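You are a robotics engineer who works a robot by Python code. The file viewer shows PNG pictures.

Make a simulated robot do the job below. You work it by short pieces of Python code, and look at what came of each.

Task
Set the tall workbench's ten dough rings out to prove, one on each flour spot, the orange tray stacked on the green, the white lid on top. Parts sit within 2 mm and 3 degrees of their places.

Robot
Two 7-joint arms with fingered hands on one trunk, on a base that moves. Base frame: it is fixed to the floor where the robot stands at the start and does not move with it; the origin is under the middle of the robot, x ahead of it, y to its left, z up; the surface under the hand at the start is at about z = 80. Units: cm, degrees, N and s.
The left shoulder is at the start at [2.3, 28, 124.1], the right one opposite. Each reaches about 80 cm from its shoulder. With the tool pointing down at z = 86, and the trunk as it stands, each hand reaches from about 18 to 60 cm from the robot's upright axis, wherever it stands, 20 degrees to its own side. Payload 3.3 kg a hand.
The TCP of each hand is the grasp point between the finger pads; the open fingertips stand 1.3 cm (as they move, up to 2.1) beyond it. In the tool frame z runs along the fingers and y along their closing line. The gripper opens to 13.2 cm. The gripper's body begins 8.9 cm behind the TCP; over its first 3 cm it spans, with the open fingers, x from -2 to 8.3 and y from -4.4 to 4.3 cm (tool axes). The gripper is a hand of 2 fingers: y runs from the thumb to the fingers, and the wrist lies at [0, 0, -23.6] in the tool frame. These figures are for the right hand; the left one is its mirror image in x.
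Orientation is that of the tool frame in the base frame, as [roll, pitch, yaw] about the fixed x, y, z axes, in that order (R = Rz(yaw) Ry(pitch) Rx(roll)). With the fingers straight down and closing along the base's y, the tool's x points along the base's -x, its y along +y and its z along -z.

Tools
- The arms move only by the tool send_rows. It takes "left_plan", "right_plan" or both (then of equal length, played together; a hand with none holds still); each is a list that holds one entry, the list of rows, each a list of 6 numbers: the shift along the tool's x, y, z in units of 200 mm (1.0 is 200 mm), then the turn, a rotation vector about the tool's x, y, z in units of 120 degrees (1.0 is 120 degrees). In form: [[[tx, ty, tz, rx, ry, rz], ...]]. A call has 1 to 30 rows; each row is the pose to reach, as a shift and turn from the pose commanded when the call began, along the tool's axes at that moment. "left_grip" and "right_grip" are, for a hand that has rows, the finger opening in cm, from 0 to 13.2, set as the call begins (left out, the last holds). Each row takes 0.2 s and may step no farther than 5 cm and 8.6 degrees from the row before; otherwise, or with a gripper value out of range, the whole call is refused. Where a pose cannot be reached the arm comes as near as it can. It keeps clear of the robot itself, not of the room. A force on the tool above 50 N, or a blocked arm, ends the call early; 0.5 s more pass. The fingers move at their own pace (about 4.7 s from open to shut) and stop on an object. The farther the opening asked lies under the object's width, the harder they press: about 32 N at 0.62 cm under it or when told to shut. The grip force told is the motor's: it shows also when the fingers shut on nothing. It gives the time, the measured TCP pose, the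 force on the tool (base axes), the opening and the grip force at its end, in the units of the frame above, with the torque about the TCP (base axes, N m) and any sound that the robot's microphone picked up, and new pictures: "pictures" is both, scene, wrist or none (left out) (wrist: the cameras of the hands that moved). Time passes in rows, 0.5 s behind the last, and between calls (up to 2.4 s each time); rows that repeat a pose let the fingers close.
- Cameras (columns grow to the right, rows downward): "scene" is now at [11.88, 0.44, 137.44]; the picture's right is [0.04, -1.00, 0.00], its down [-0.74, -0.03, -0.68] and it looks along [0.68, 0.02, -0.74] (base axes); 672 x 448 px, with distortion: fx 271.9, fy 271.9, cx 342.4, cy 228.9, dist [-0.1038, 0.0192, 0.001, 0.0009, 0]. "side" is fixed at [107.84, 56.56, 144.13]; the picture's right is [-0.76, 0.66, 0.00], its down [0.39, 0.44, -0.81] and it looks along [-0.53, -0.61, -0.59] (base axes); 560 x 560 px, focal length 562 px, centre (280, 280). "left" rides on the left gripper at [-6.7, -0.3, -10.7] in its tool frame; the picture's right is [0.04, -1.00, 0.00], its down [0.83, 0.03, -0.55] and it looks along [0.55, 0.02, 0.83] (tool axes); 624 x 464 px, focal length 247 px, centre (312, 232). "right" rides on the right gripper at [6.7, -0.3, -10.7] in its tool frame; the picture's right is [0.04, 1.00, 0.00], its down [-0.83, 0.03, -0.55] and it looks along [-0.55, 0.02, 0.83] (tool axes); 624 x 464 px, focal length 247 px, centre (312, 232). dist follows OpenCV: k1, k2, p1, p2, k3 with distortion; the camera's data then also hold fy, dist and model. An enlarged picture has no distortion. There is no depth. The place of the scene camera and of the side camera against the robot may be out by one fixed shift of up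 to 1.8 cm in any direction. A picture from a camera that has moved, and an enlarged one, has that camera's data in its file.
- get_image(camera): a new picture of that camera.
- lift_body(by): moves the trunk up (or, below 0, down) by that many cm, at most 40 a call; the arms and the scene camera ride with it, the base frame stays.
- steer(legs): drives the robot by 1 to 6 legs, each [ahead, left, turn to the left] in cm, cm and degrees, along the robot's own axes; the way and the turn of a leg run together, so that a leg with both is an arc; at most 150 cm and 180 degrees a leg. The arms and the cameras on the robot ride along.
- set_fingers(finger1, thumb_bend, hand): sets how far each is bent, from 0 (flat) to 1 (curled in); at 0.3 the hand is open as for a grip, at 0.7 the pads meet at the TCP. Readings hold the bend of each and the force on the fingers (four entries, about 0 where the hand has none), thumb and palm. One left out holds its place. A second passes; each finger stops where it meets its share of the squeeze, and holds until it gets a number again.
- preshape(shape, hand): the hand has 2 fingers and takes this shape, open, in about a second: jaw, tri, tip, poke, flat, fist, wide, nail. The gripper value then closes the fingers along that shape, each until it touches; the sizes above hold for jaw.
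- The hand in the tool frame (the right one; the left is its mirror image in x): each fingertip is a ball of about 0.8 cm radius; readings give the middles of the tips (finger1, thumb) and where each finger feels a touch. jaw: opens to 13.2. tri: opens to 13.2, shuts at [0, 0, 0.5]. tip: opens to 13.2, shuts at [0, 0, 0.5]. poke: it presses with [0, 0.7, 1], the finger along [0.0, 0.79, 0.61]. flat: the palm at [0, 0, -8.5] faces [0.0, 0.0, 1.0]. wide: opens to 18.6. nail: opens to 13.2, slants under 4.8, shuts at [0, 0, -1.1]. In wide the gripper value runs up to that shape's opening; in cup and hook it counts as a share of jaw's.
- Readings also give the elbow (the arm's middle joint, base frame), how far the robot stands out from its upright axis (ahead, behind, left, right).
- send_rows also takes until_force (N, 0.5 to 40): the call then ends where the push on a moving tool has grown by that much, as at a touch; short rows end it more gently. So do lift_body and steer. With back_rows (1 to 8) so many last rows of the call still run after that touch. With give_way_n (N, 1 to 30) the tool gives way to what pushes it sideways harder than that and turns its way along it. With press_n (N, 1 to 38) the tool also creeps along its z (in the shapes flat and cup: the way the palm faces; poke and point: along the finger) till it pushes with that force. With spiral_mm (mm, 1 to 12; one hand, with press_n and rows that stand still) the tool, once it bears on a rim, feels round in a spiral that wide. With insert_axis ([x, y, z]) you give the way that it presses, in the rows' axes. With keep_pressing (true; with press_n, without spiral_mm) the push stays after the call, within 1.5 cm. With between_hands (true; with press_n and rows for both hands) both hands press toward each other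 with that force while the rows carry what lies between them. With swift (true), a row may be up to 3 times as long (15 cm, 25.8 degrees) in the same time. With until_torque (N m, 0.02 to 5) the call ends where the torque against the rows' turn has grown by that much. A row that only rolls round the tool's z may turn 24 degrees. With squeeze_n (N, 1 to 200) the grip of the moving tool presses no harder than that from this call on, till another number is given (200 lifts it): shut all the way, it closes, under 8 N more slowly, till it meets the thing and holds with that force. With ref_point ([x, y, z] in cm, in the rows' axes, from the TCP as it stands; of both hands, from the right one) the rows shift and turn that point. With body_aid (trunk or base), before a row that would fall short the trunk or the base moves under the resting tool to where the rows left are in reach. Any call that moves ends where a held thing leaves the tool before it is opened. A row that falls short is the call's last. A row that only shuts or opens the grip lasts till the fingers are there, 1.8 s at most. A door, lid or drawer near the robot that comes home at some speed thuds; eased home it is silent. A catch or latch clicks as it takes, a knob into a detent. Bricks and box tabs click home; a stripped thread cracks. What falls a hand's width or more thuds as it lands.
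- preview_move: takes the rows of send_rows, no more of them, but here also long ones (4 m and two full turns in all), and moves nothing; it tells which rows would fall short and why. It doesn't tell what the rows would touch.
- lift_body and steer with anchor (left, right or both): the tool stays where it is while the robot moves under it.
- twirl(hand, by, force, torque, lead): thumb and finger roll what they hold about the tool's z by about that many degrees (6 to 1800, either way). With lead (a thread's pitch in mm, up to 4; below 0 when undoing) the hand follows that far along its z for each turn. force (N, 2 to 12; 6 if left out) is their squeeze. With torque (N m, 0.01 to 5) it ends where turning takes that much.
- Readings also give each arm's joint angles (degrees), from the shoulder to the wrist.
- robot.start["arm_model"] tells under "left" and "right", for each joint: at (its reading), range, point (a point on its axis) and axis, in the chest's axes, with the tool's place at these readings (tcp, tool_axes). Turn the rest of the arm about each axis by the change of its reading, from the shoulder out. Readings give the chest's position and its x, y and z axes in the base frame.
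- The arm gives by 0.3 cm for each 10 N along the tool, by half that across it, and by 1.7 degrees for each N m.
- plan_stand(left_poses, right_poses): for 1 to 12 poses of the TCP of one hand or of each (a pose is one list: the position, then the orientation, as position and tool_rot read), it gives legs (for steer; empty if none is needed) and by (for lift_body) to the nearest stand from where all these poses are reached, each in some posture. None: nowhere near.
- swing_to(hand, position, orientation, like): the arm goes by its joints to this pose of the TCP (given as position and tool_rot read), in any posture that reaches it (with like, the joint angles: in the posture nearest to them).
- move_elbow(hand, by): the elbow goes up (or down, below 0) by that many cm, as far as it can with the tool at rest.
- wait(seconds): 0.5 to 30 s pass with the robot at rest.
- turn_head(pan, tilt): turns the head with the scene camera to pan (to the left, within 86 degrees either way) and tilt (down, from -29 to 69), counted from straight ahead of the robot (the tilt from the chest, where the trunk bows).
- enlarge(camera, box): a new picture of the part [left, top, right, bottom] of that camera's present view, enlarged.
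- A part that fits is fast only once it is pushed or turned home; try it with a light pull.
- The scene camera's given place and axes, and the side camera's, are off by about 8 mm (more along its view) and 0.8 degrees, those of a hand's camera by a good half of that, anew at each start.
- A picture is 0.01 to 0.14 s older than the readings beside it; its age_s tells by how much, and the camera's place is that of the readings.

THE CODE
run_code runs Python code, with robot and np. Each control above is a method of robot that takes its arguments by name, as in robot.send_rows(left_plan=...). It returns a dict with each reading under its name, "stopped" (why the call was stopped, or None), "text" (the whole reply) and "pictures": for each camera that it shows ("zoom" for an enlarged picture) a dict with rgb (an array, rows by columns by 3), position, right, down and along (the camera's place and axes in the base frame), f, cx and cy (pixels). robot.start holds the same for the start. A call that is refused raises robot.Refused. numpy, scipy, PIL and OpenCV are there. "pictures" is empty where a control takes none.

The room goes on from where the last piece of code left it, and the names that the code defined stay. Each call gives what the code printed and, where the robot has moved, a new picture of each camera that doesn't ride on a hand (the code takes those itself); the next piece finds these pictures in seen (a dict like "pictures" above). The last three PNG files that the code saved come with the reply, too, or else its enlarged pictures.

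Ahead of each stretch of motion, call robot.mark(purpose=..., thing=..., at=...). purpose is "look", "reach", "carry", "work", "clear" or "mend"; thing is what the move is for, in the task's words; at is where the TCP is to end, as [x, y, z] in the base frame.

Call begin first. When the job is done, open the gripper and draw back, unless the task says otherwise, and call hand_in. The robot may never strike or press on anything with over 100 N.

Request:
begin()

```text
The code runs in /workdir/runs/start0.
clock: 0.0
left_position: [33.56, 23.44, 102.91]
left_tool_rot: [179.9, -0.1, 180.0]
left_ft_force: [0.0, -0.1, 0.1]
left_moment: [0.0, -0.02, 0.0]
left_finger_gap: 13.17
left_gripper_force: 0.1
left_shape: jaw
left_bend: [0.3, 0.3]
left_finger forces: [0.1, 0.0, 0.1, 0.0, 0.0, 0.0]
left_fingertips: [[0.01, 7.45, 0.47], [0.01, -7.44, 0.42]]
left_joint angles: [116.2, 34.9, -99.9, 120.4, -83.7, 20.1, -95.2]
left_elbow: [25.64, 42.33, 134.78]
right_position: [38.46, -13.73, 103.04]
right_tool_rot: [-179.9, -0.2, -180.0]
right_ft_force: [-0.5, 0.1, 0.9]
right_moment: [0.0, 0.02, -0.02]
right_finger_gap: 13.2
right_gripper_force: 0.1
right_shape: jaw
right_bend: [0.3, 0.3]
right_finger forces: [0.0, 0.0, 0.0, 0.0, 0.1, 0.0]
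right_fingertips: [[0.02, 7.4, 0.49], [0.0, -7.42, 0.59]]
right_joint angles: [121.7, 12.3, -112.9, 99.1, -69.6, 27.1, 85.7]
right_elbow: [27.89, -31.96, 138.08]
trunk travel left (down, up): [-52.2, 23.9]
robot x, y, heading: [-0.02, -0.13, 0.3]
stands out: [42.8, 28.0, 48.7, 37.7]
chest position: [0.87, 0.12, 123.96]
chest axes: [[0.9998, 0.0, -0.0191], [0.0, 1.0, -0.0006], [0.0191, 0.0006, 0.9998]]
head pan, tilt: [2.1, 47.2]
at 0 s; pictures: scene, side
```

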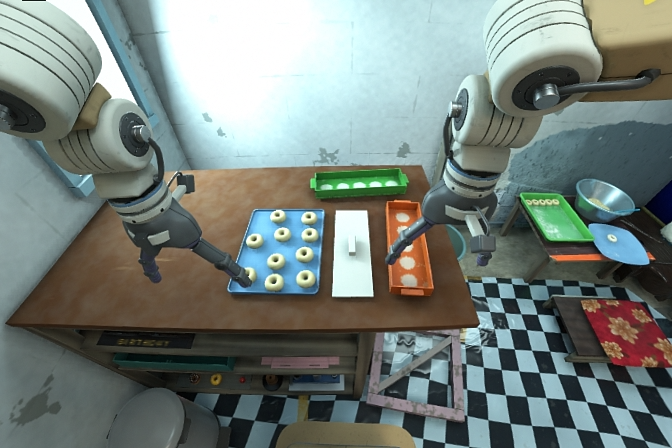

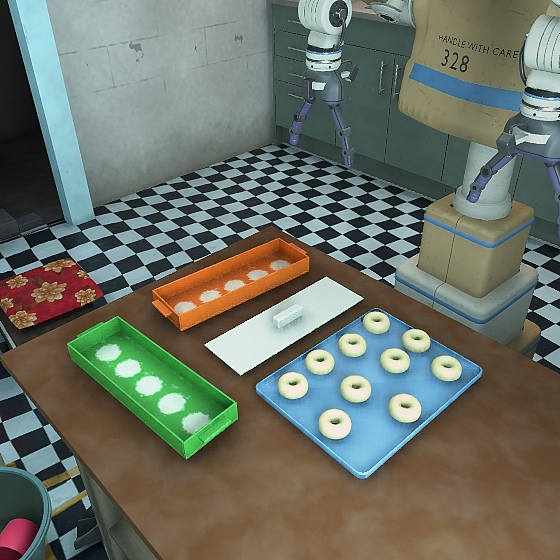

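```python
from PIL import Image
import json
print(robot.start.keys())
for k,v in robot.start['pictures'].items():
    print(k,{a:(b if a!='rgb' else b.shape) for a,b in v.items()})
print(robot.start['arm_model'])
z1=robot.enlarge(camera='side',box=[50,290,260,500])
z2=robot.enlarge(camera='side',box=[140,200,380,400])
z3=robot.enlarge(camera='scene',box=[215,155,455,315])
print({a:(b if a!='rgb' else b.shape) for a,b in z3['pictures']['zoom'].items()})
print(z3['text'])
```

```text
dict_keys(['stopped', 'text', 'clock', 'left_position', 'left_tool_rot', 'left_ft_force', 'left_moment', 'left_finger_gap', 'left_gripper_force', 'left_shape', 'left_bend', 'left_finger forces', 'left_fingertips', 'left_joint angles', 'left_elbow', 'right_position', 'right_tool_rot', 'right_ft_force', 'right_moment', 'right_finger_gap', 'right_gripper_force', 'right_shape', 'right_bend', 'right_finger forces', 'right_fingertips', 'right_joint angles', 'right_elbow', 'trunk travel left (down, up)', 'robot x, y, heading', 'stands out', 'chest position', 'chest axes', 'head pan, tilt', 'pictures', 'arm_model'])
scene {'position': array([ 11.88,   0.44, 137.44]), 'right': array([ 3.670e-02, -9.993e-01,  5.000e-04]), 'down': array([-0.7358, -0.0273, -0.6766]), 'along': array([ 0.6762,  0.0245, -0.7363]), 'f': 271.9, 'cx': 342.4, 'cy': 228.9, 'fy': 271.9, 'dist': array([-0.1038,  0.0192,  0.001 ,  0.0009,  0.    ]), 'model': 'radial', 'age_s': 0.043, 'rgb': (448, 672, 3)}
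right {'position': array([ 31.85, -14.04, 113.82]), 'right': array([-0.041 ,  0.9992, -0.001 ]), 'down': array([0.8327, 0.0348, 0.5526]), 'along': array([ 0.5522,  0.0218, -0.8334]), 'f': 247.2, 'cx': 312.0, 'cy': 232.0, 'age_s': 0.045, 'rgb': (464, 624, 3)}
left {'position': array([ 40.29,  23.  , 113.62]), 'right': array([-4.040e-02, -9.992e-01,  9.000e-04]), 'down': array([-0.8316,  0.0342,  0.5543]), 'along': array([-0.5539,  0.0218, -0.8323]), 'f': 247.2, 'cx': 312.0, 'cy': 232.0, 'age_s': 0.023, 'rgb': (464, 624, 3)}
side {'position': array([107.84,  56.56, 144.13]), 'right': array([-0.755 ,  0.6557,  0.    ]), 'down': array([ 0.3851,  0.4434, -0.8094]), 'along': array([-0.5307, -0.6111, -0.5873]), 'f': 561.9, 'cx': 280.0, 'cy': 280.0, 'age_s': 0.086, 'rgb': (560, 560, 3)}
{'left': {'at': [116.17, 34.89, -99.9, 120.36, -83.66, 20.06, -95.19], 'range': [[-66.0, 170.0], [-23.0, 147.0], [-147.0, 147.0], [2.0, 144.0], [-84.0, 84.0], [-115.0, 115.0], [-172.0, 172.0]], 'point': [[1.52, 21.34, 0.1], [1.52, 27.95, 0.11], [7.94, 32.94, 3.3], [24.56, 42.31, 11.01], [29.76, 23.02, 10.02], [32.33, 23.24, 3.43], [32.45, 23.25, -2.07]], 'axis': [[0.0, -1.0, -0.0006], [-0.4445, -0.0005, 0.8958], [-0.7348, -0.5717, -0.365], [0.3498, 0.1416, -0.9261], [-0.9277, -0.0848, -0.3634], [-0.0906, 0.9959, -0.0012], [-0.0219, -0.0008, 0.9998]], 'slides': [False, False, False, False, False, False, False], 'tcp': [32.84, 23.26, -20.2], 'tool_axes': [[-0.9998, -0.0001, -0.0219], [-0.0001, 1.0, 0.0008], [0.0219, 0.0008, -0.9998]]}, 'right': {'at': [121.75, 12.26, -112.87, 99.14, -69.64, 27.12, 85.7], 'range': [[-66.0, 170.0], [-23.0, 147.0], [-147.0, 147.0], [2.0, 144.0], [-84.0, 84.0], [-115.0, 115.0], [-172.0, 172.0]], 'point': [[1.52, -21.49, 0.08], [1.52, -28.1, 0.07], [8.76, -29.95, 4.59],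 [26.71, -31.74, 14.5], [33.86, -13.65, 9.81], [37.21, -13.9, 3.58], [37.33, -13.9, -1.92]], 'axis': [[0.0, -1.0, -0.0006], [0.5295, 0.0005, -0.8483], [0.829, -0.2127, 0.5173], [-0.4178, 0.3793, 0.8256], [0.8775, -0.0669, 0.4749], [0.0753, 0.9972, 0.0014], [0.0216, -0.0002, -0.9998]], 'slides': [False, False, False, False, False, False, False], 'tcp': [37.72, -13.9, -20.05], 'tool_axes': [[-0.9998, 0.0003, -0.0216], [0.0003, 1.0, -0.0002], [0.0216, -0.0002, -0.9998]]}}
{'position': array([ 11.88,   0.44, 137.44]), 'right': array([ 3.670e-02, -9.993e-01,  5.000e-04]), 'down': array([-0.7358, -0.0273, -0.6766]), 'along': array([ 0.6762,  0.0245, -0.7363]), 'f': 736.1, 'cx': 358.0, 'cy': 206.9, 'age_s': 0.043, 'rgb': (448, 672, 3)}
2.71 times; it has an f, cx and cy of its own
at 0 s; pictures: 002_zoom.png, 003_zoom.png, 004_zoom.png
```

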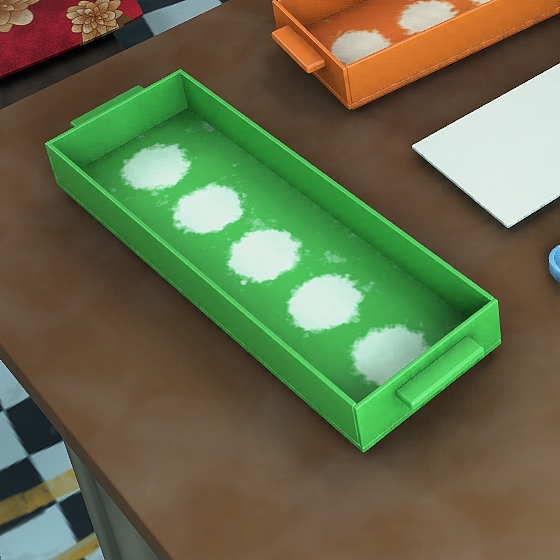

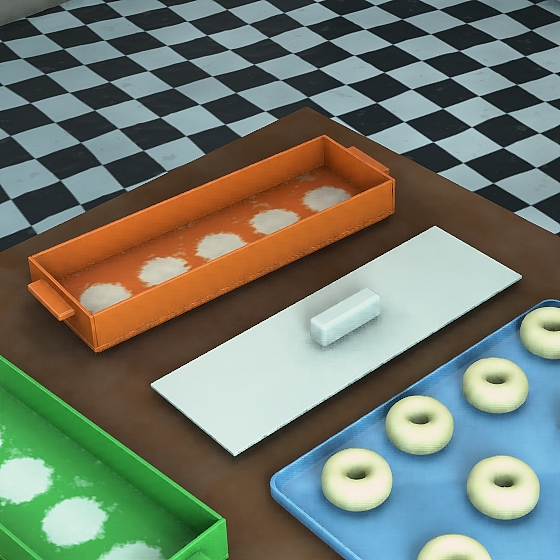

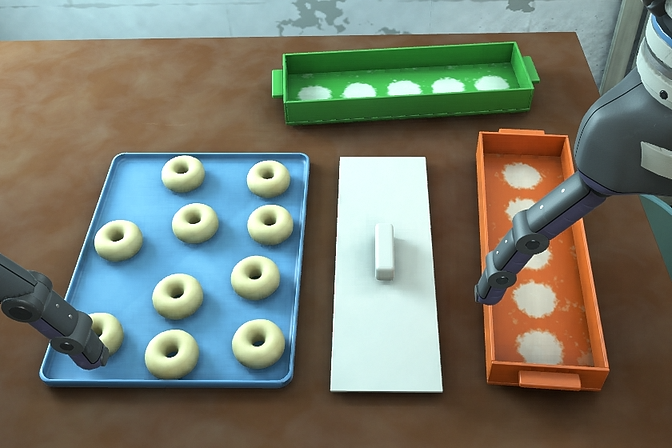

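```python
P0=robot.start['pictures']
def save(p,name,s=1):
    im=Image.fromarray(p['rgb'] if isinstance(p,dict) else p)
    if s!=1: im=im.resize((int(im.width*s),int(im.height*s)),Image.LANCZOS)
    im.save(name)
save(P0['right'],'r.png',2);save(P0['left'],'l.png',2)
```

```text
at 0 s; pictures: r.png, l.png
```

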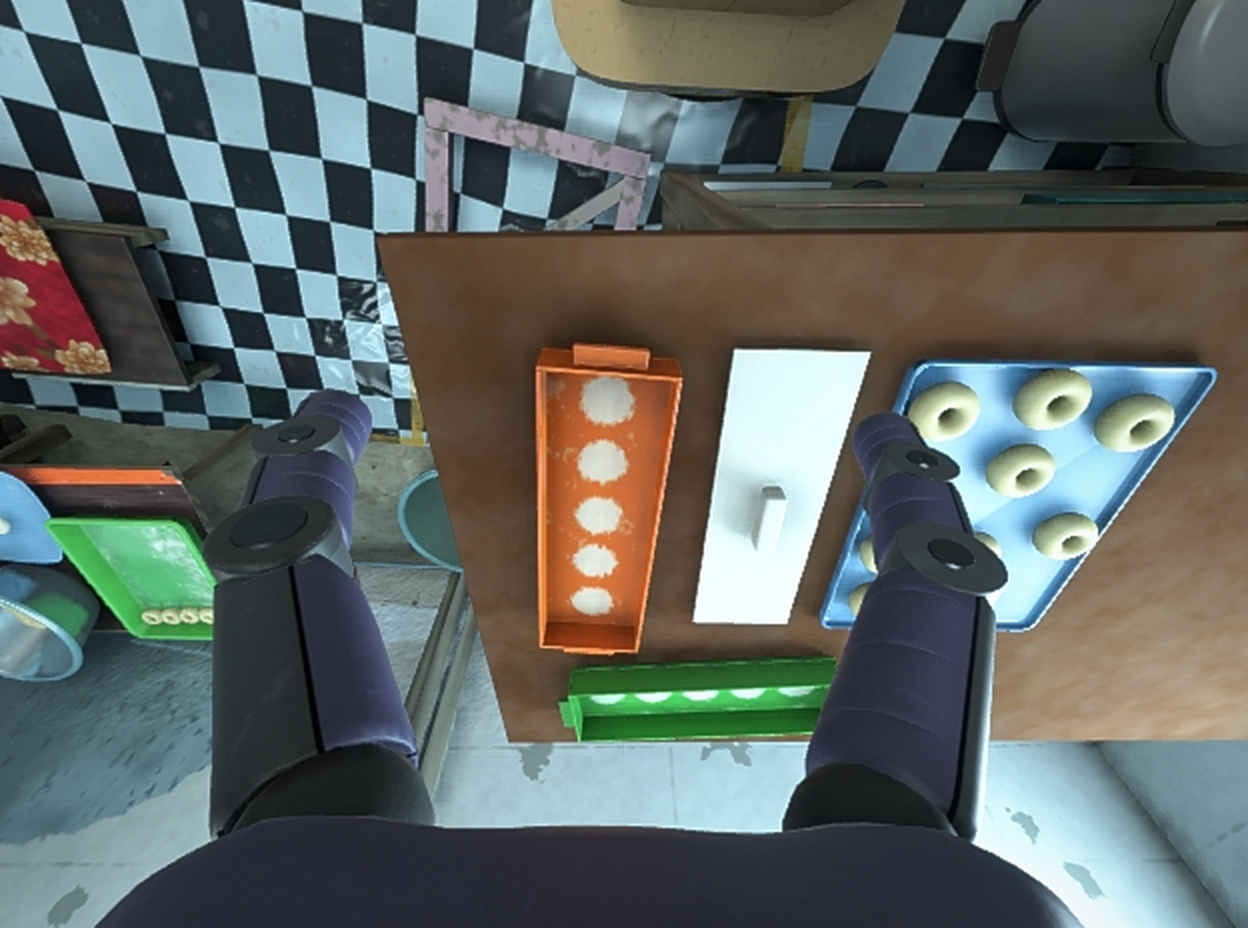

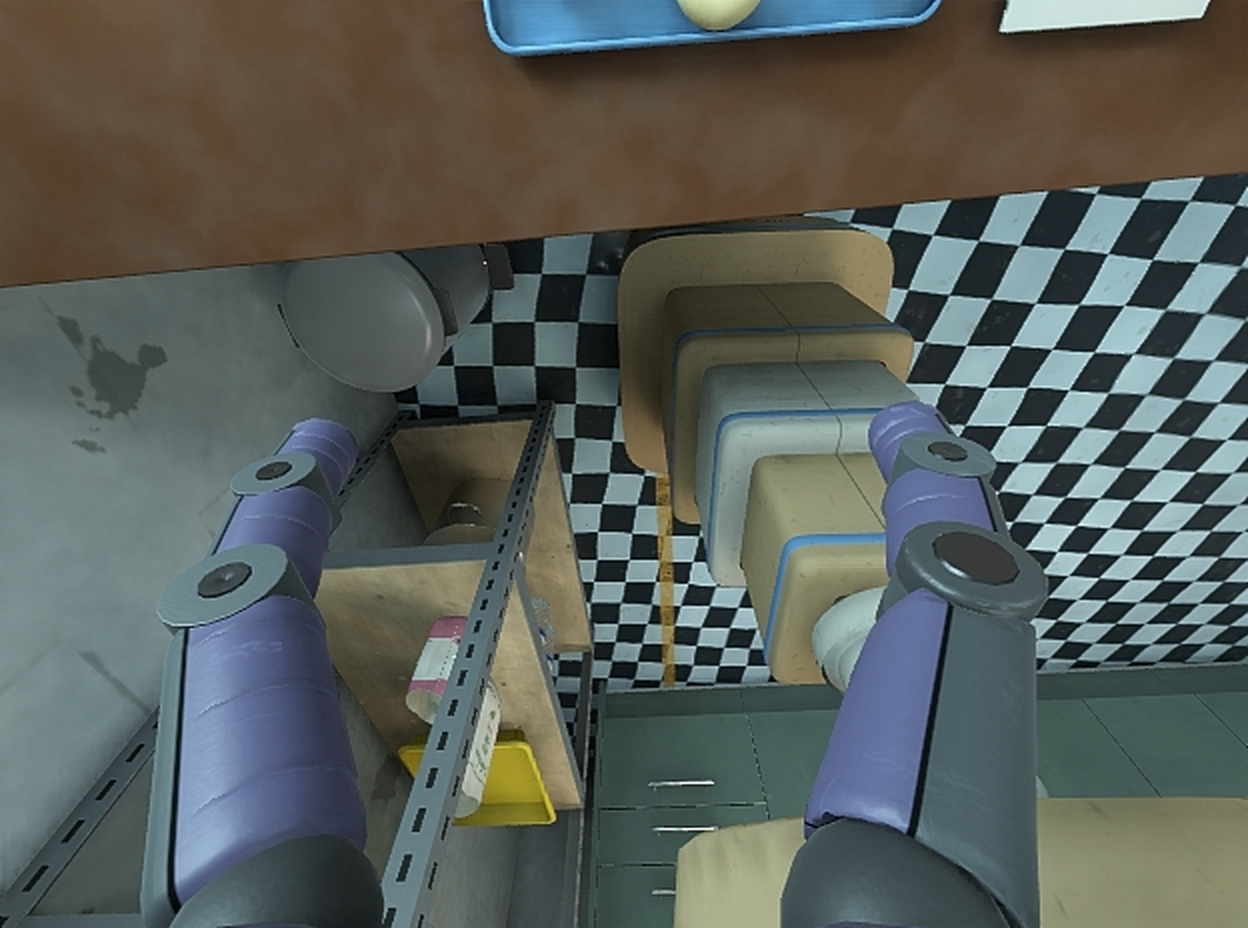

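```python
import cv2
def ray(p,u,v):
    if 'dist' in p:
        K=np.array([[p['f'],0,p['cx']],[0,p['fy'],p['cy']],[0,0,1]])
        x,y=cv2.undistortPoints(np.array([[[u,v]]],float),K,np.array(p['dist']))[0,0]
    else:
        x=(u-p['cx'])/p['f'];y=(v-p['cy'])/p['f']
    d=np.array(p['along'])+x*np.array(p['right'])+y*np.array(p['down'])
    return np.array(p['position']),d/np.linalg.norm(d)
def onz(p,u,v,z):
    o,d=ray(p,u,v);return o+d*(z-o[2])/d[2]
def tri(obs):
    A=np.zeros((3,3));b=np.zeros(3);R=[]
    for p,u,v in obs:
        o,d=ray(p,u,v);M=np.eye(3)-np.outer(d,d);A+=M;b+=M@o;R.append((o,M))
    x=np.linalg.solve(A,b)
    return x.round(2),[round(float(np.linalg.norm(M@(x-o))),2) for o,M in R]
def proj(p,X):
    X=np.atleast_2d(np.array(X,float))-p['position']
    z=X@p['along'];return np.stack([p['cx']+p['f']*(X@p['right'])/z,p['cy']+p['f']*(X@p['down'])/z],-1)
np.set_printoptions(suppress=True,precision=2,linewidth=160)
Z1,Z2,Z3=[z['pictures']['zoom'] for z in (z1,z2,z3)]
r=P0['right']
print('lid')
print(tri([(Z2,151,385),(Z3,426,157),(r,694/2,622/2)]))
print(tri([(Z2,234,455),(Z3,340,157),(r,788/2,623/2)]))
print(tri([(Z2,522,277),(Z3,331,390),(r,870/2,352/2)]))
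print(tri([(Z2,435,227),(Z3,442,391),(r,734/2,349/2)]))
print('green')
print(tri([(Z1,46,144),(Z3,516,42)]))
print(tri([(Z1,181,70),(Z3,535,88)]))
print(tri([(Z1,498,300),(Z3,283,101)]))
print(tri([(Z1,357,405),(Z3,283,54)]))
print('orange')
print(tri([(Z2,28,257),(Z3,568,136),(r,541/2,647/2)]))
print(tri([(Z2,93,316),(Z3,479,132),(r,638/2,653/2)]))
print(tri([(Z2,394,179),(Z3,494,362),(r,683/2,378/2)]))
print(tri([(Z2,325,135),(Z3,609,369),(r,536/2,366/2)]))
```

```text
lid
(array([72.07, -4.86, 80.56]), [0.8, 0.16, 0.74])
(array([71.88,  4.71, 80.53]), [0.67, 0.18, 0.73])
(array([43.07,  4.16, 80.39]), [0.91, 0.33, 0.83])
(array([43.28, -5.39, 80.35]), [0.94, 0.27, 0.84])
green
(array([ 89.92, -16.26,  83.38]), [0.35, 0.35])
(array([ 80.54, -17.34,  83.46]), [0.47, 0.47])
(array([77.14, 11.58, 83.68]), [0.25, 0.25])
(array([86.41, 12.46, 83.55]), [0.12, 0.12])
orange
(array([ 72.51, -20.02,  83.73]), [0.71, 0.19, 0.59])
(array([ 72.79, -10.54,  83.83]), [0.73, 0.07, 0.75])
(array([44.23, -9.36, 83.71]), [0.86, 0.35, 0.69])
(array([ 43.81, -18.76,  83.69]), [1.01, 0.35, 0.74])
at 0 s; pictures: none, as the robot has not moved
```

```python
def zoom(cam,box):
    return robot.enlarge(camera=cam,box=[int(b) for b in box])['pictures']['zoom']
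a=zoom('side',[160,380,253,473]);b=zoom('side',[135,255,228,348]);c=zoom('right',[255,155,359,232])
save(a,'a.png',1.5);save(b,'b.png',1.5);save(c,'c.png',1.5)
```

```text
at 0 s; pictures: a.png, b.png, c.png
```

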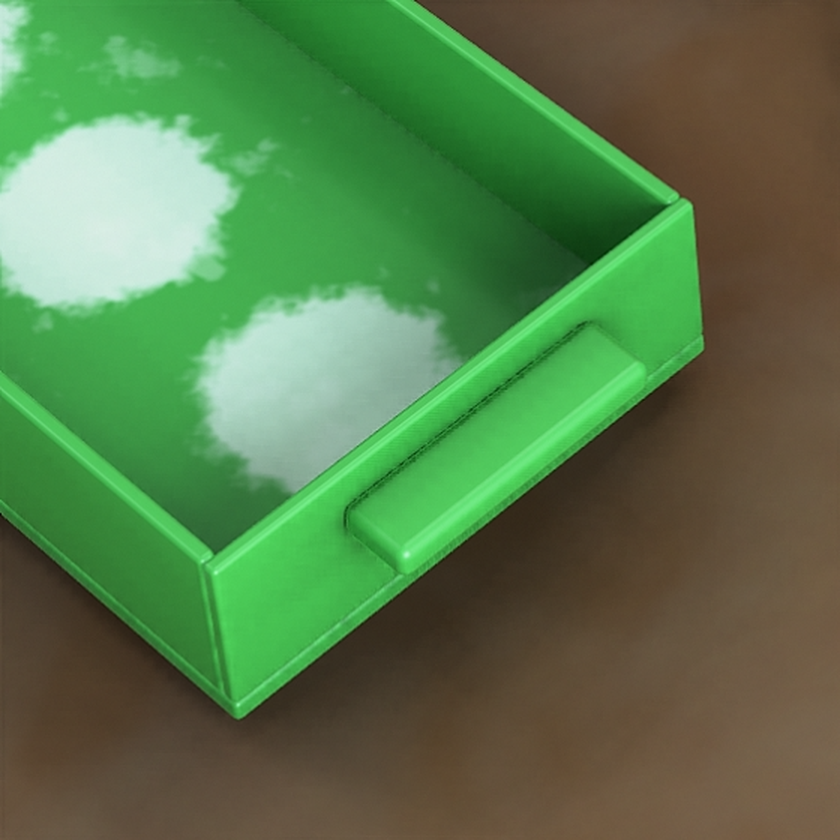

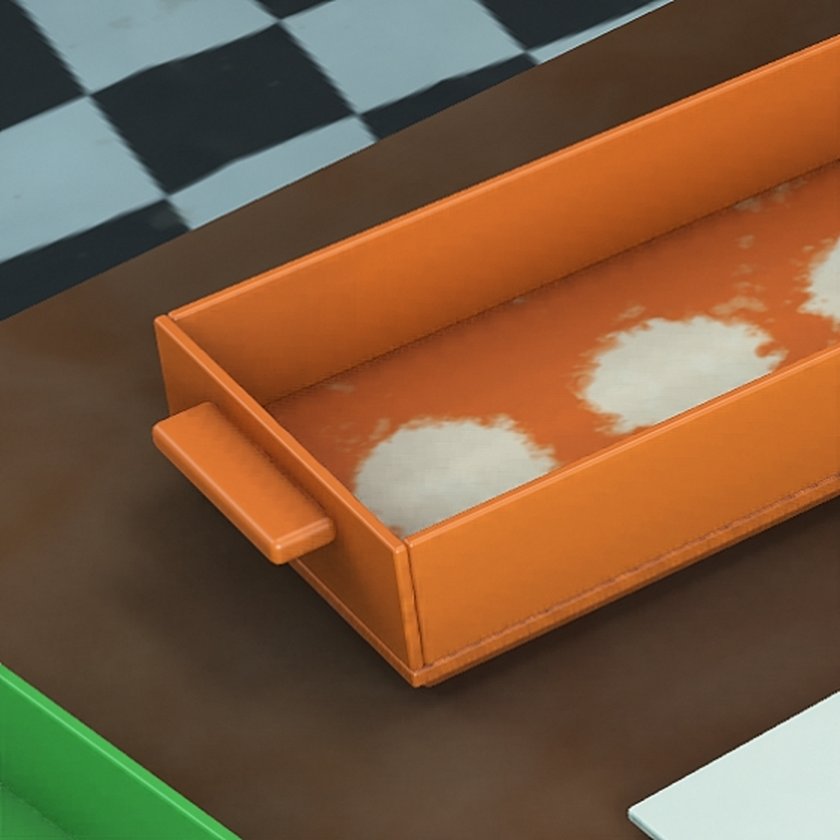

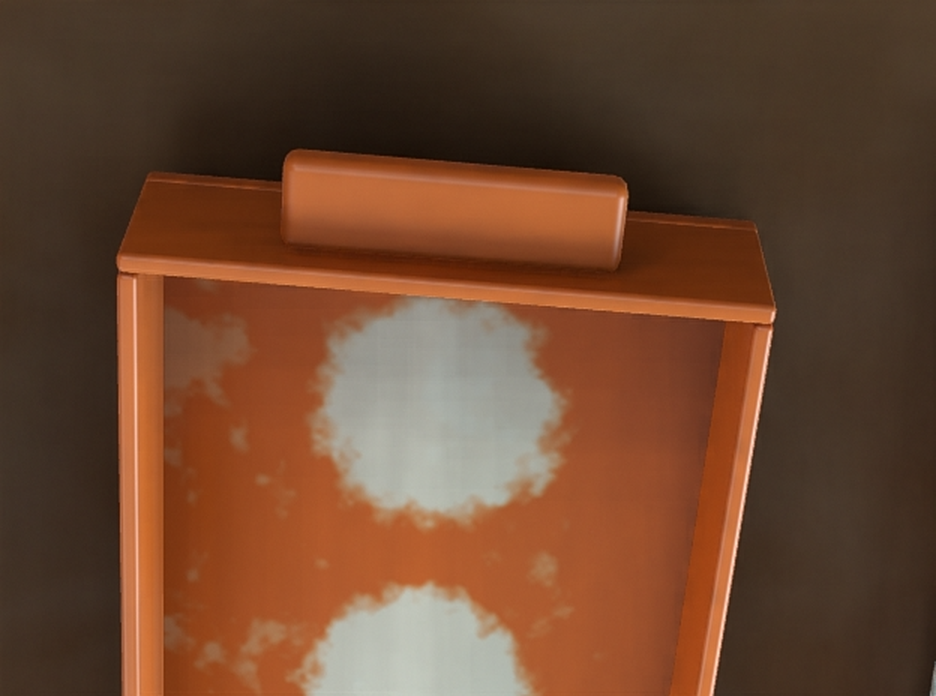

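```python
for nm,kw in [('L green mid',dict(left_poses=[[83.5,-2.4,82,180,0,180]])),
 ('L green+rings',dict(left_poses=[[84.7,-13,82,180,0,90],[82.3,8,82,180,0,90],[68,20,82,180,0,90]])),
 ('R green',dict(right_poses=[[84.7,-13,82,180,0,-90],[82.3,8,82,180,0,-90]])),
 ('R green+rings',dict(right_poses=[[84.7,-13,82,180,0,-90],[82.3,8,82,180,0,-90],[68,20,82,180,0,-90]])),
 ('R green mid',dict(right_poses=[[83.5,-2.4,88,180,0,-90]])),
 ]:
    try:
        o=robot.plan_stand(**kw);print(nm,o['text'])
    except Exception as e: print(nm,e)
a=zoom('scene',[180,270,520,447]);save(a,'a.png',1.5)
b=zoom('right',[180,0,560,160]);save(b,'b.png',1.5)
c=zoom('side',[340,140,560,360]);save(c,'c.png',1.5)
```

```text
L green mid legs: None
by: None
L green+rings legs: None
by: None
R green legs: None
by: None
R green+rings legs: None
by: None
R green mid legs: None
by: None
at 0 s; pictures: scene, side, a.png, b.png, c.png
```

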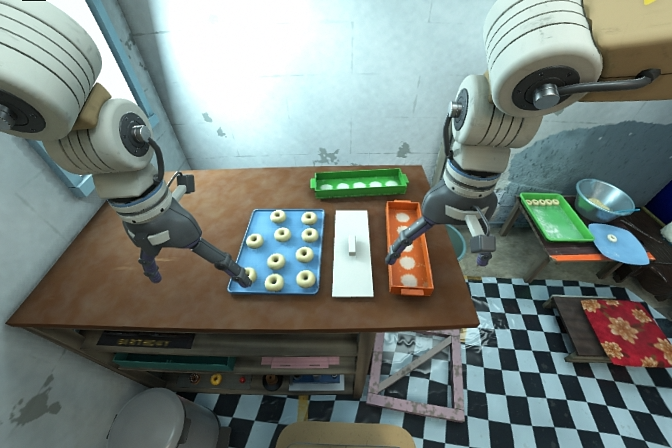

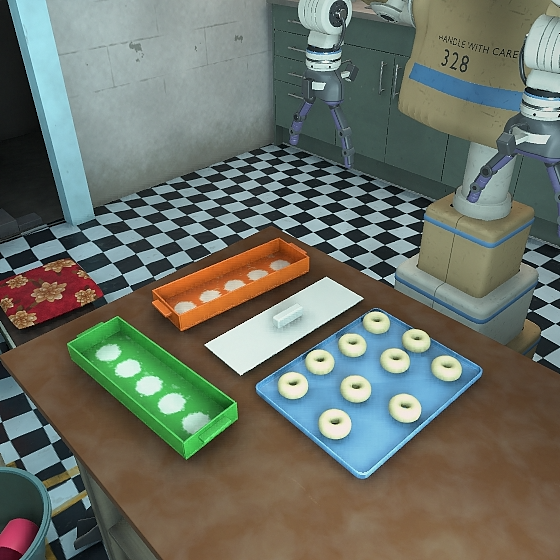

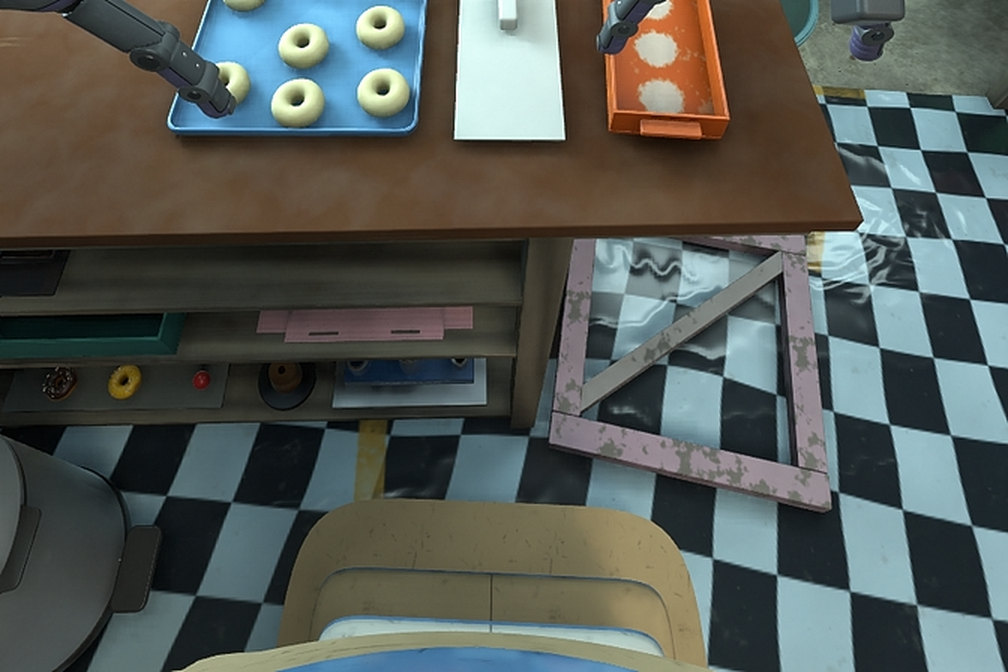

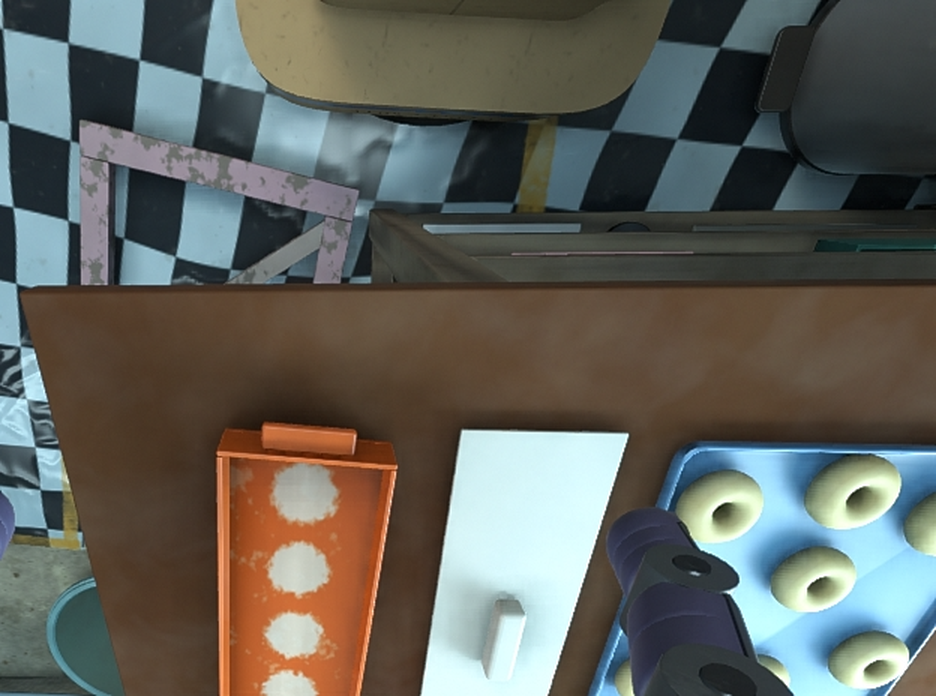

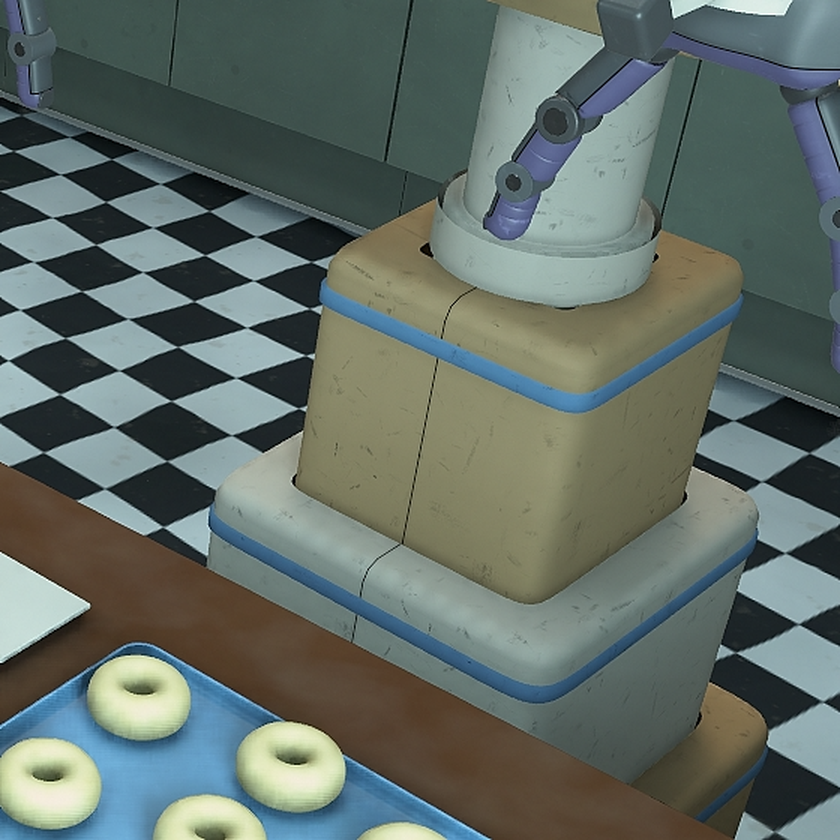

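```python
A=a;B=b
def t(pa,pb): return tri([(A,pa[0]/1.5,pa[1]/1.5),(B,pb[0]/1.5,pb[1]/1.5)])
print('pink near right',t((830,507),(80,121)), onz(A,830/1.5,507/1.5,2),onz(B,80/1.5,121/1.5,2))
print('pink near left',t((549,441),(358,190)), onz(A,549/1.5,441/1.5,2),onz(B,358/1.5,190/1.5,2))
print('leg',t((533,427),(371,210)),onz(A,533/1.5,427/1.5,0),onz(B,371/1.5,210/1.5,0))
print('table corner',t((862,220),(22,292)))
print('pedal',t((160,528),(760,110)))
print('base front',[ (onz(A,490/1.5,501/1.5,z),onz(B,450/1.5,112/1.5,z)) for z in (10,15,20,25)])
print('base sides',[ (onz(A,280/1.5,630/1.5,z),onz(A,706/1.5,630/1.5,z)) for z in (15,20)])
from scipy.spatial.transform import Rotation as Rot
from scipy.optimize import least_squares
AM=robot.start['arm_model']
def fk(hand,q,full=False):
    m=AM[hand];R=np.eye(3);t=np.zeros(3);pts=[]
    for i in range(7):
        ax=np.array(m['axis'][i]);ax=ax/np.linalg.norm(ax);p=np.array(m['point'][i])
        pts.append(R@p+t)
        Ri=Rot.from_rotvec(ax*np.radians(q[i]-m['at'][i])).as_matrix()
        t=t+R@(p-Ri@p);R=R@Ri
    T=R@np.array(m['tcp'])+t;Rt=R@np.array(m['tool_axes']).T
    return (T,Rt,np.array(pts)) if full else (T,Rt)
for h in AM:
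    T,Rt,pts=fk(h,AM[h]['at'],True);print(h,np.linalg.norm(np.diff(pts,axis=0),axis=1),np.linalg.norm(pts[3]-pts[1]),np.linalg.norm(pts[5]-pts[3]))
def rpy(R): return Rot.from_matrix(R).as_euler('xyz',degrees=True)
def Rm(e): return Rot.from_euler('xyz',e,degrees=True).as_matrix()
def Ry(a): return Rot.from_euler('y',a,degrees=True).as_matrix()
def Rz(a): return Rot.from_euler('z',a,degrees=True).as_matrix()
def Rx(a): return Rot.from_euler('x',a,degrees=True).as_matrix()
D0=Rm([180,0,180])
for x in (55,65,70,75,80,84):
  for tilt in (0,15,30,45):
    R=Ry(-tilt)@D0
    o=robot.plan_stand(right_poses=[[x,-5,82,*rpy(R)]]);print(x,tilt,o['legs'],o['by'])
```

```text
pink near right (array([ 27.31, -52.29,  -1.93]), [0.39, 0.39]) [ 26.77 -51.18   2.  ] [ 27.59 -50.62   2.  ]
pink near left (array([34.26, -9.22, -0.3 ]), [0.51, 0.51]) [33.55 -9.44  2.  ] [34.54 -8.94  2.  ]
leg (array([36.94, -6.79, -4.42]), [0.71, 0.71]) [35.68 -7.06  0.  ] [37.22 -6.56  0.  ]
table corner (array([ 38.24, -30.67,  77.29]), [0.1, 0.1])
pedal (array([21.44, 48.76,  1.65]), [0.95, 0.95])
base front [(array([24.81, -0.34, 10.  ]), array([24.84,  2.59, 10.  ])), (array([24.3 , -0.31, 15.  ]), array([25.17,  1.79, 15.  ])), (array([23.8 , -0.28, 20.  ]), array([25.51,  0.99, 20.  ])), (array([23.29, -0.25, 25.  ]), array([25.85,  0.19, 25.  ]))]
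base sides [(array([10.51, 25.28, 15.  ]), array([ 12.45, -27.39,  15.  ])), (array([10.57, 24.26, 20.  ]), array([ 12.42, -26.25,  20.  ]))]
left [ 6.61  8.73 20.58 20.    7.08  5.5 ] 29.255105537324596 21.94297609714781
right [ 6.61  8.73 20.58 20.01  7.08  5.5 ] 29.25765882636545 23.404315841314396
55 0 [[0.0, 0.0, 30.0]] -10.0
55 15 [[0.0, 0.0, 15.0]] -10.0
55 30 [[0.0, 7.5, 0.0]] -10.0
55 45 [] -10.0
65 0 [[0.0, 0.0, 60.0]] 0.0
65 15 [[0.0, 0.0, 30.0]] -20.0
65 30 [[0.0, 0.0, 30.0]] -10.0
65 45 [[0.0, 0.0, 15.0]] -20.0
70 0 [[0.0, 0.0, 60.0]] -20.0
70 15 [[0.0, 0.0, 60.0]] 0.0
70 30 [[0.0, 0.0, 30.0]] -20.0
70 45 [[0.0, 0.0, 30.0]] -10.0
75 0 [[0.0, 0.0, 60.0]] -20.0
75 15 [[0.0, 0.0, 60.0]] -10.0
75 30 [[0.0, 0.0, 60.0]] 0.0
75 45 [[0.0, 0.0, 30.0]] -20.0
80 0 [[0.0, -7.5, 0.0], [0.0, 0.0, 90.0]] -20.0
80 15 [[0.0, 0.0, 60.0]] -20.0
80 30 [[0.0, 0.0, 60.0]] -10.0
80 45 [[0.0, 0.0, 60.0]] -10.0
84 0 None None
84 15 [[0.0, 0.0, 60.0]] -20.0
84 30 [[0.0, 0.0, 60.0]] -20.0
84 45 [[0.0, 0.0, 60.0]] -10.0
at 0 s; pictures: scene, side
```

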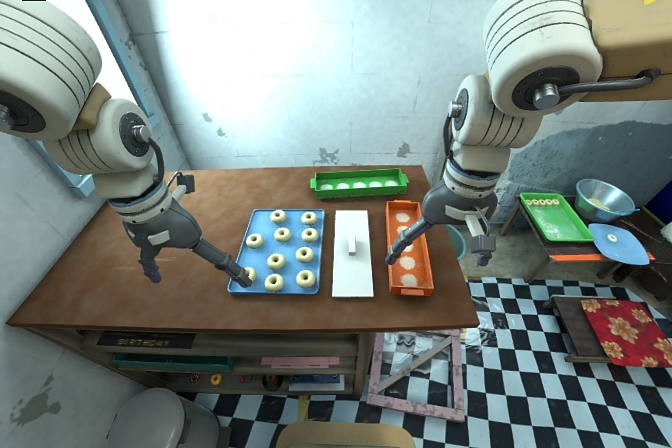

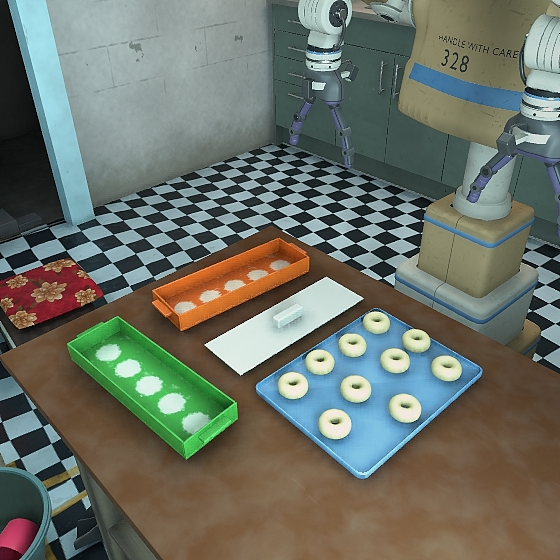

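```python
a=zoom('side',[265,55,385,175]);save(a,'a.png',1.5)
b=zoom('scene',[120,195,270,295]);save(b,'b.png',1.5)
c=zoom('left',[100,70,520,382]);save(c,'c.png',2)
```

```text
at 0 s; pictures: a.png, b.png, c.png
```

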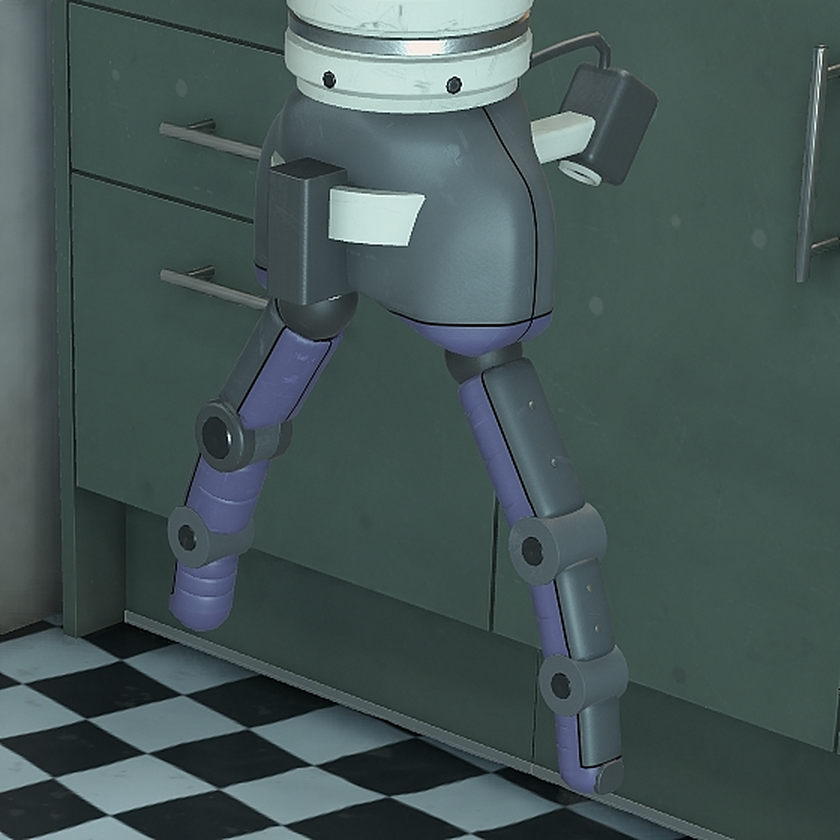

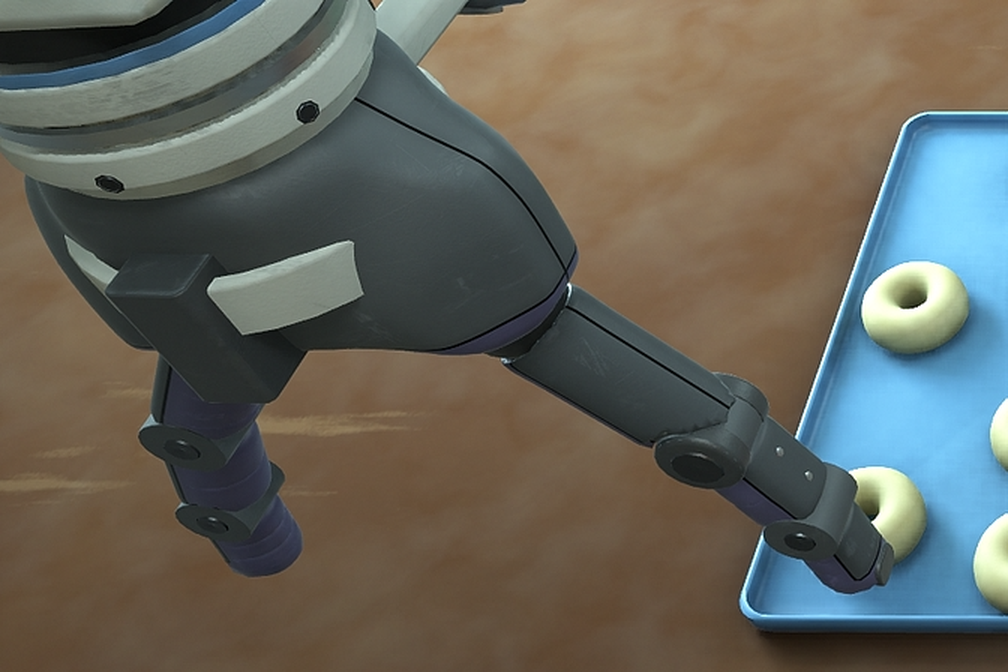

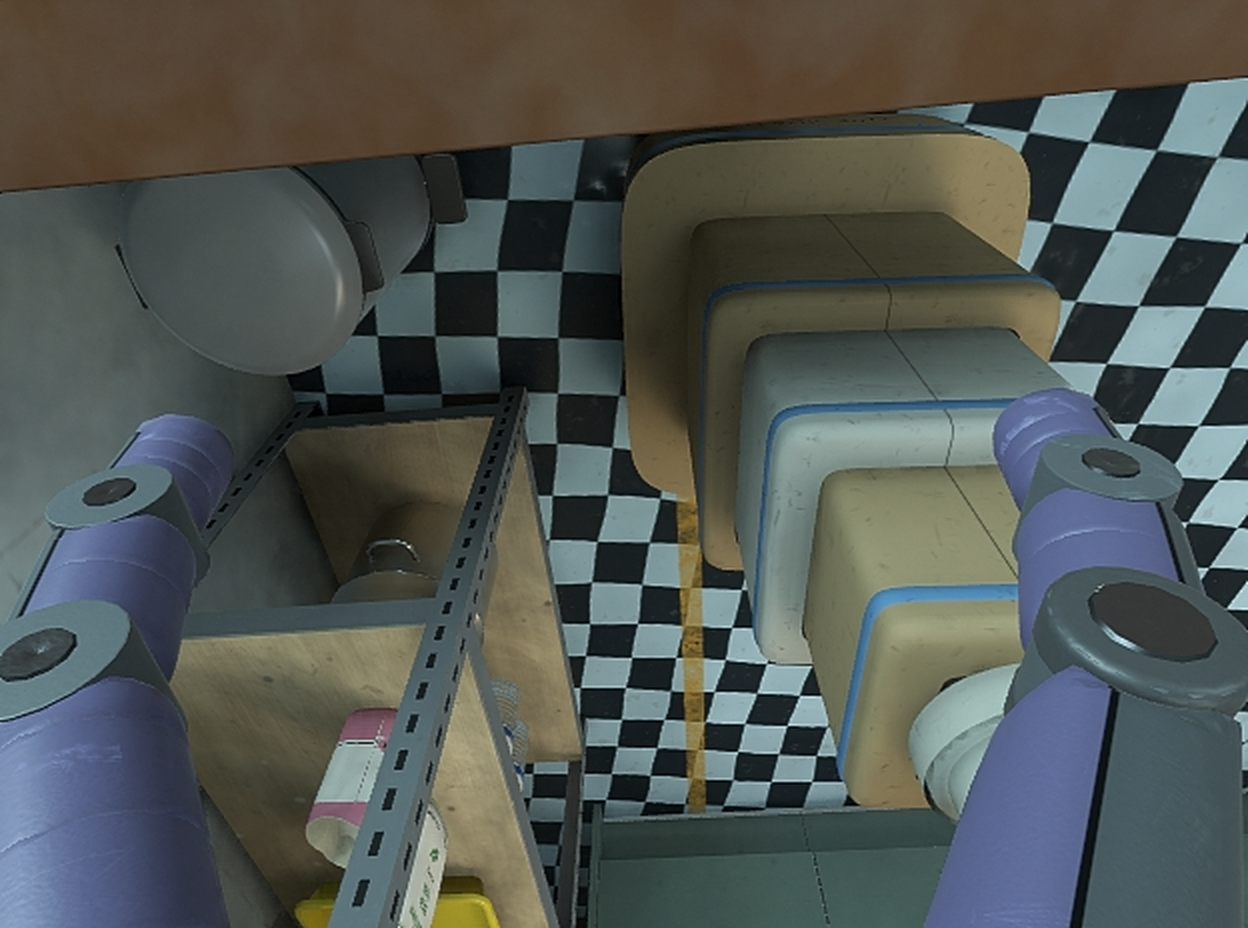

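```python
C=c
for nm,u,v in [('rack corner',526,389),('rack c2',305,404),('rack far',583,762),('pedal',466,220),('cabinet',700,815)]:
    print(nm,onz(C,u/2,v/2,0))
print('base outline')
for u,v in [(623,220),(628,185),(650,160),(700,141),(950,135),(1000,142),(1025,165),(1029,200),(630,450),(645,482),(690,500)]:
    print(onz(C,u/2,v/2,15),onz(C,u/2,v/2,20))
print('from scene')
for u,v in [(280,630),(290,575),(305,535),(325,513),(370,499),(490,501),(620,509),(660,523),(685,555),(700,590),(706,630)]:
    print(onz(A,u/1.5,v/1.5,15),onz(A,u/1.5,v/1.5,20))
def mosaic(cam,box,s=6,ov=6):
    # stitched sharp pinhole picture
    W,H={'scene':(672,448),'side':(560,560),'left':(624,464),'right':(624,464)}[cam]
    tw,th=W/s,H/s
    nx=max(1,int(np.ceil((box[2]-box[0]-ov)/(tw-ov))));ny=max(1,int(np.ceil((box[3]-box[1]-ov)/(th-ov))))
    xs=np.linspace(box[0],max(box[0],box[2]-tw),nx);ys=np.linspace(box[1],max(box[1],box[3]-th),ny)
    tiles=[zoom(cam,[min(x,W-tw),min(y,H-th),min(x+tw,W),min(y+th,H)]) for y in ys for x in xs]
    f=tiles[0]['f']
    x0=min(-t['cx']*f/t['f'] for t in tiles);x1=max((W-t['cx'])*f/t['f'] for t in tiles)
    y0=min(-t['cy']*f/t['f'] for t in tiles);y1=max((H-t['cy'])*f/t['f'] for t in tiles)
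    w,h=int(x1-x0),int(y1-y0)
    acc=np.zeros((h,w,3),np.float32);ws=np.zeros((h,w),np.float32)
    wx=np.minimum(np.arange(W)+1,W-np.arange(W));wy=np.minimum(np.arange(H)+1,H-np.arange(H))
    wt=(np.minimum(wy,60)[:,None]*np.minimum(wx,60)[None,:]).astype(np.float32)
    for t in tiles:
        k=f/t['f']
        M=np.array([[k,0,-(t['cx']-.5)*k-x0-.5],[0,k,-(t['cy']-.5)*k-y0-.5]])
        acc+=cv2.warpAffine(t['rgb'].astype(np.float32)*wt[...,None],M,(w,h));ws+=cv2.warpAffine(wt,M,(w,h))
    p={k:tiles[0][k] for k in ('position','right','down','along')}
    p.update(f=f,cx=-x0,cy=-y0,rgb=(acc/np.maximum(ws,1e-6)[...,None]).clip(0,255).astype(np.uint8),cam=cam)
    return p
import time;t0=time.time()
MS0=mosaic('side',[60,228,492,484],4)
MC0=mosaic('scene',[220,162,442,304],6)
MR0=mosaic('right',[258,165,615,380],4)
print(time.time()-t0,[m['rgb'].shape for m in (MS0,MC0,MR0)])
save(MS0,'a.png');save(MC0,'b.png');save(MR0,'c.png')
```

```text
rack corner [-15.5   43.01   0.  ]
rack c2 [-16.81  81.66   0.  ]
rack far [-118.63   41.07    0.  ]
pedal [12.88 48.67  0.  ]
cabinet [-142.61   11.67    0.  ]
base outline
[15.67 24.83 15.  ] [16.91 24.74 20.  ]
[19.95 24.   15.  ] [20.99 23.95 20.  ]
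[22.8  21.13 15.  ] [23.68 21.22 20.  ]
[24.72 14.92 15.  ] [25.51 15.33 20.  ]
[ 24.16 -15.74  15.  ] [ 24.97 -13.78  20.  ]
[ 23.11 -22.07  15.  ] [ 23.98 -19.78  20.  ]
[ 20.31 -25.83  15.  ] [ 21.32 -23.36  20.  ]
[ 16.04 -27.43  15.  ] [ 17.27 -24.87  20.  ]
[-19.36  25.34  15.  ] [-16.33  25.22  20.  ]
[-25.48  23.17  15.  ] [-22.15  23.16  20.  ]
[-29.33  15.9   15.  ] [-25.8   16.26  20.  ]
from scene
[10.51 25.28 15.  ] [10.57 24.26 20.  ]
[15.71 25.16 15.  ] [15.55 24.15 20.  ]
[19.79 24.04 15.  ] [19.46 23.08 20.  ]
[22.19 21.82 15.  ] [21.77 20.95 20.  ]
[23.92 15.99 15.  ] [23.43 15.35 20.  ]
[24.3  -0.31 15.  ] [23.8  -0.28 20.  ]
[ 24.08 -17.86  15.  ] [ 23.58 -17.11  20.  ]
[ 22.77 -23.06  15.  ] [ 22.33 -22.1   20.  ]
[ 19.57 -25.89  15.  ] [ 19.26 -24.81  20.  ]
[ 16.18 -27.27  15.  ] [ 16.   -26.14  20.  ]
[ 12.45 -27.39  15.  ] [ 12.42 -26.25  20.  ]
12.906753063201904 [(1024, 1728, 3), (852, 1325, 3), (859, 1428, 3)]
at 0 s; pictures: a.png, b.png, c.png
```

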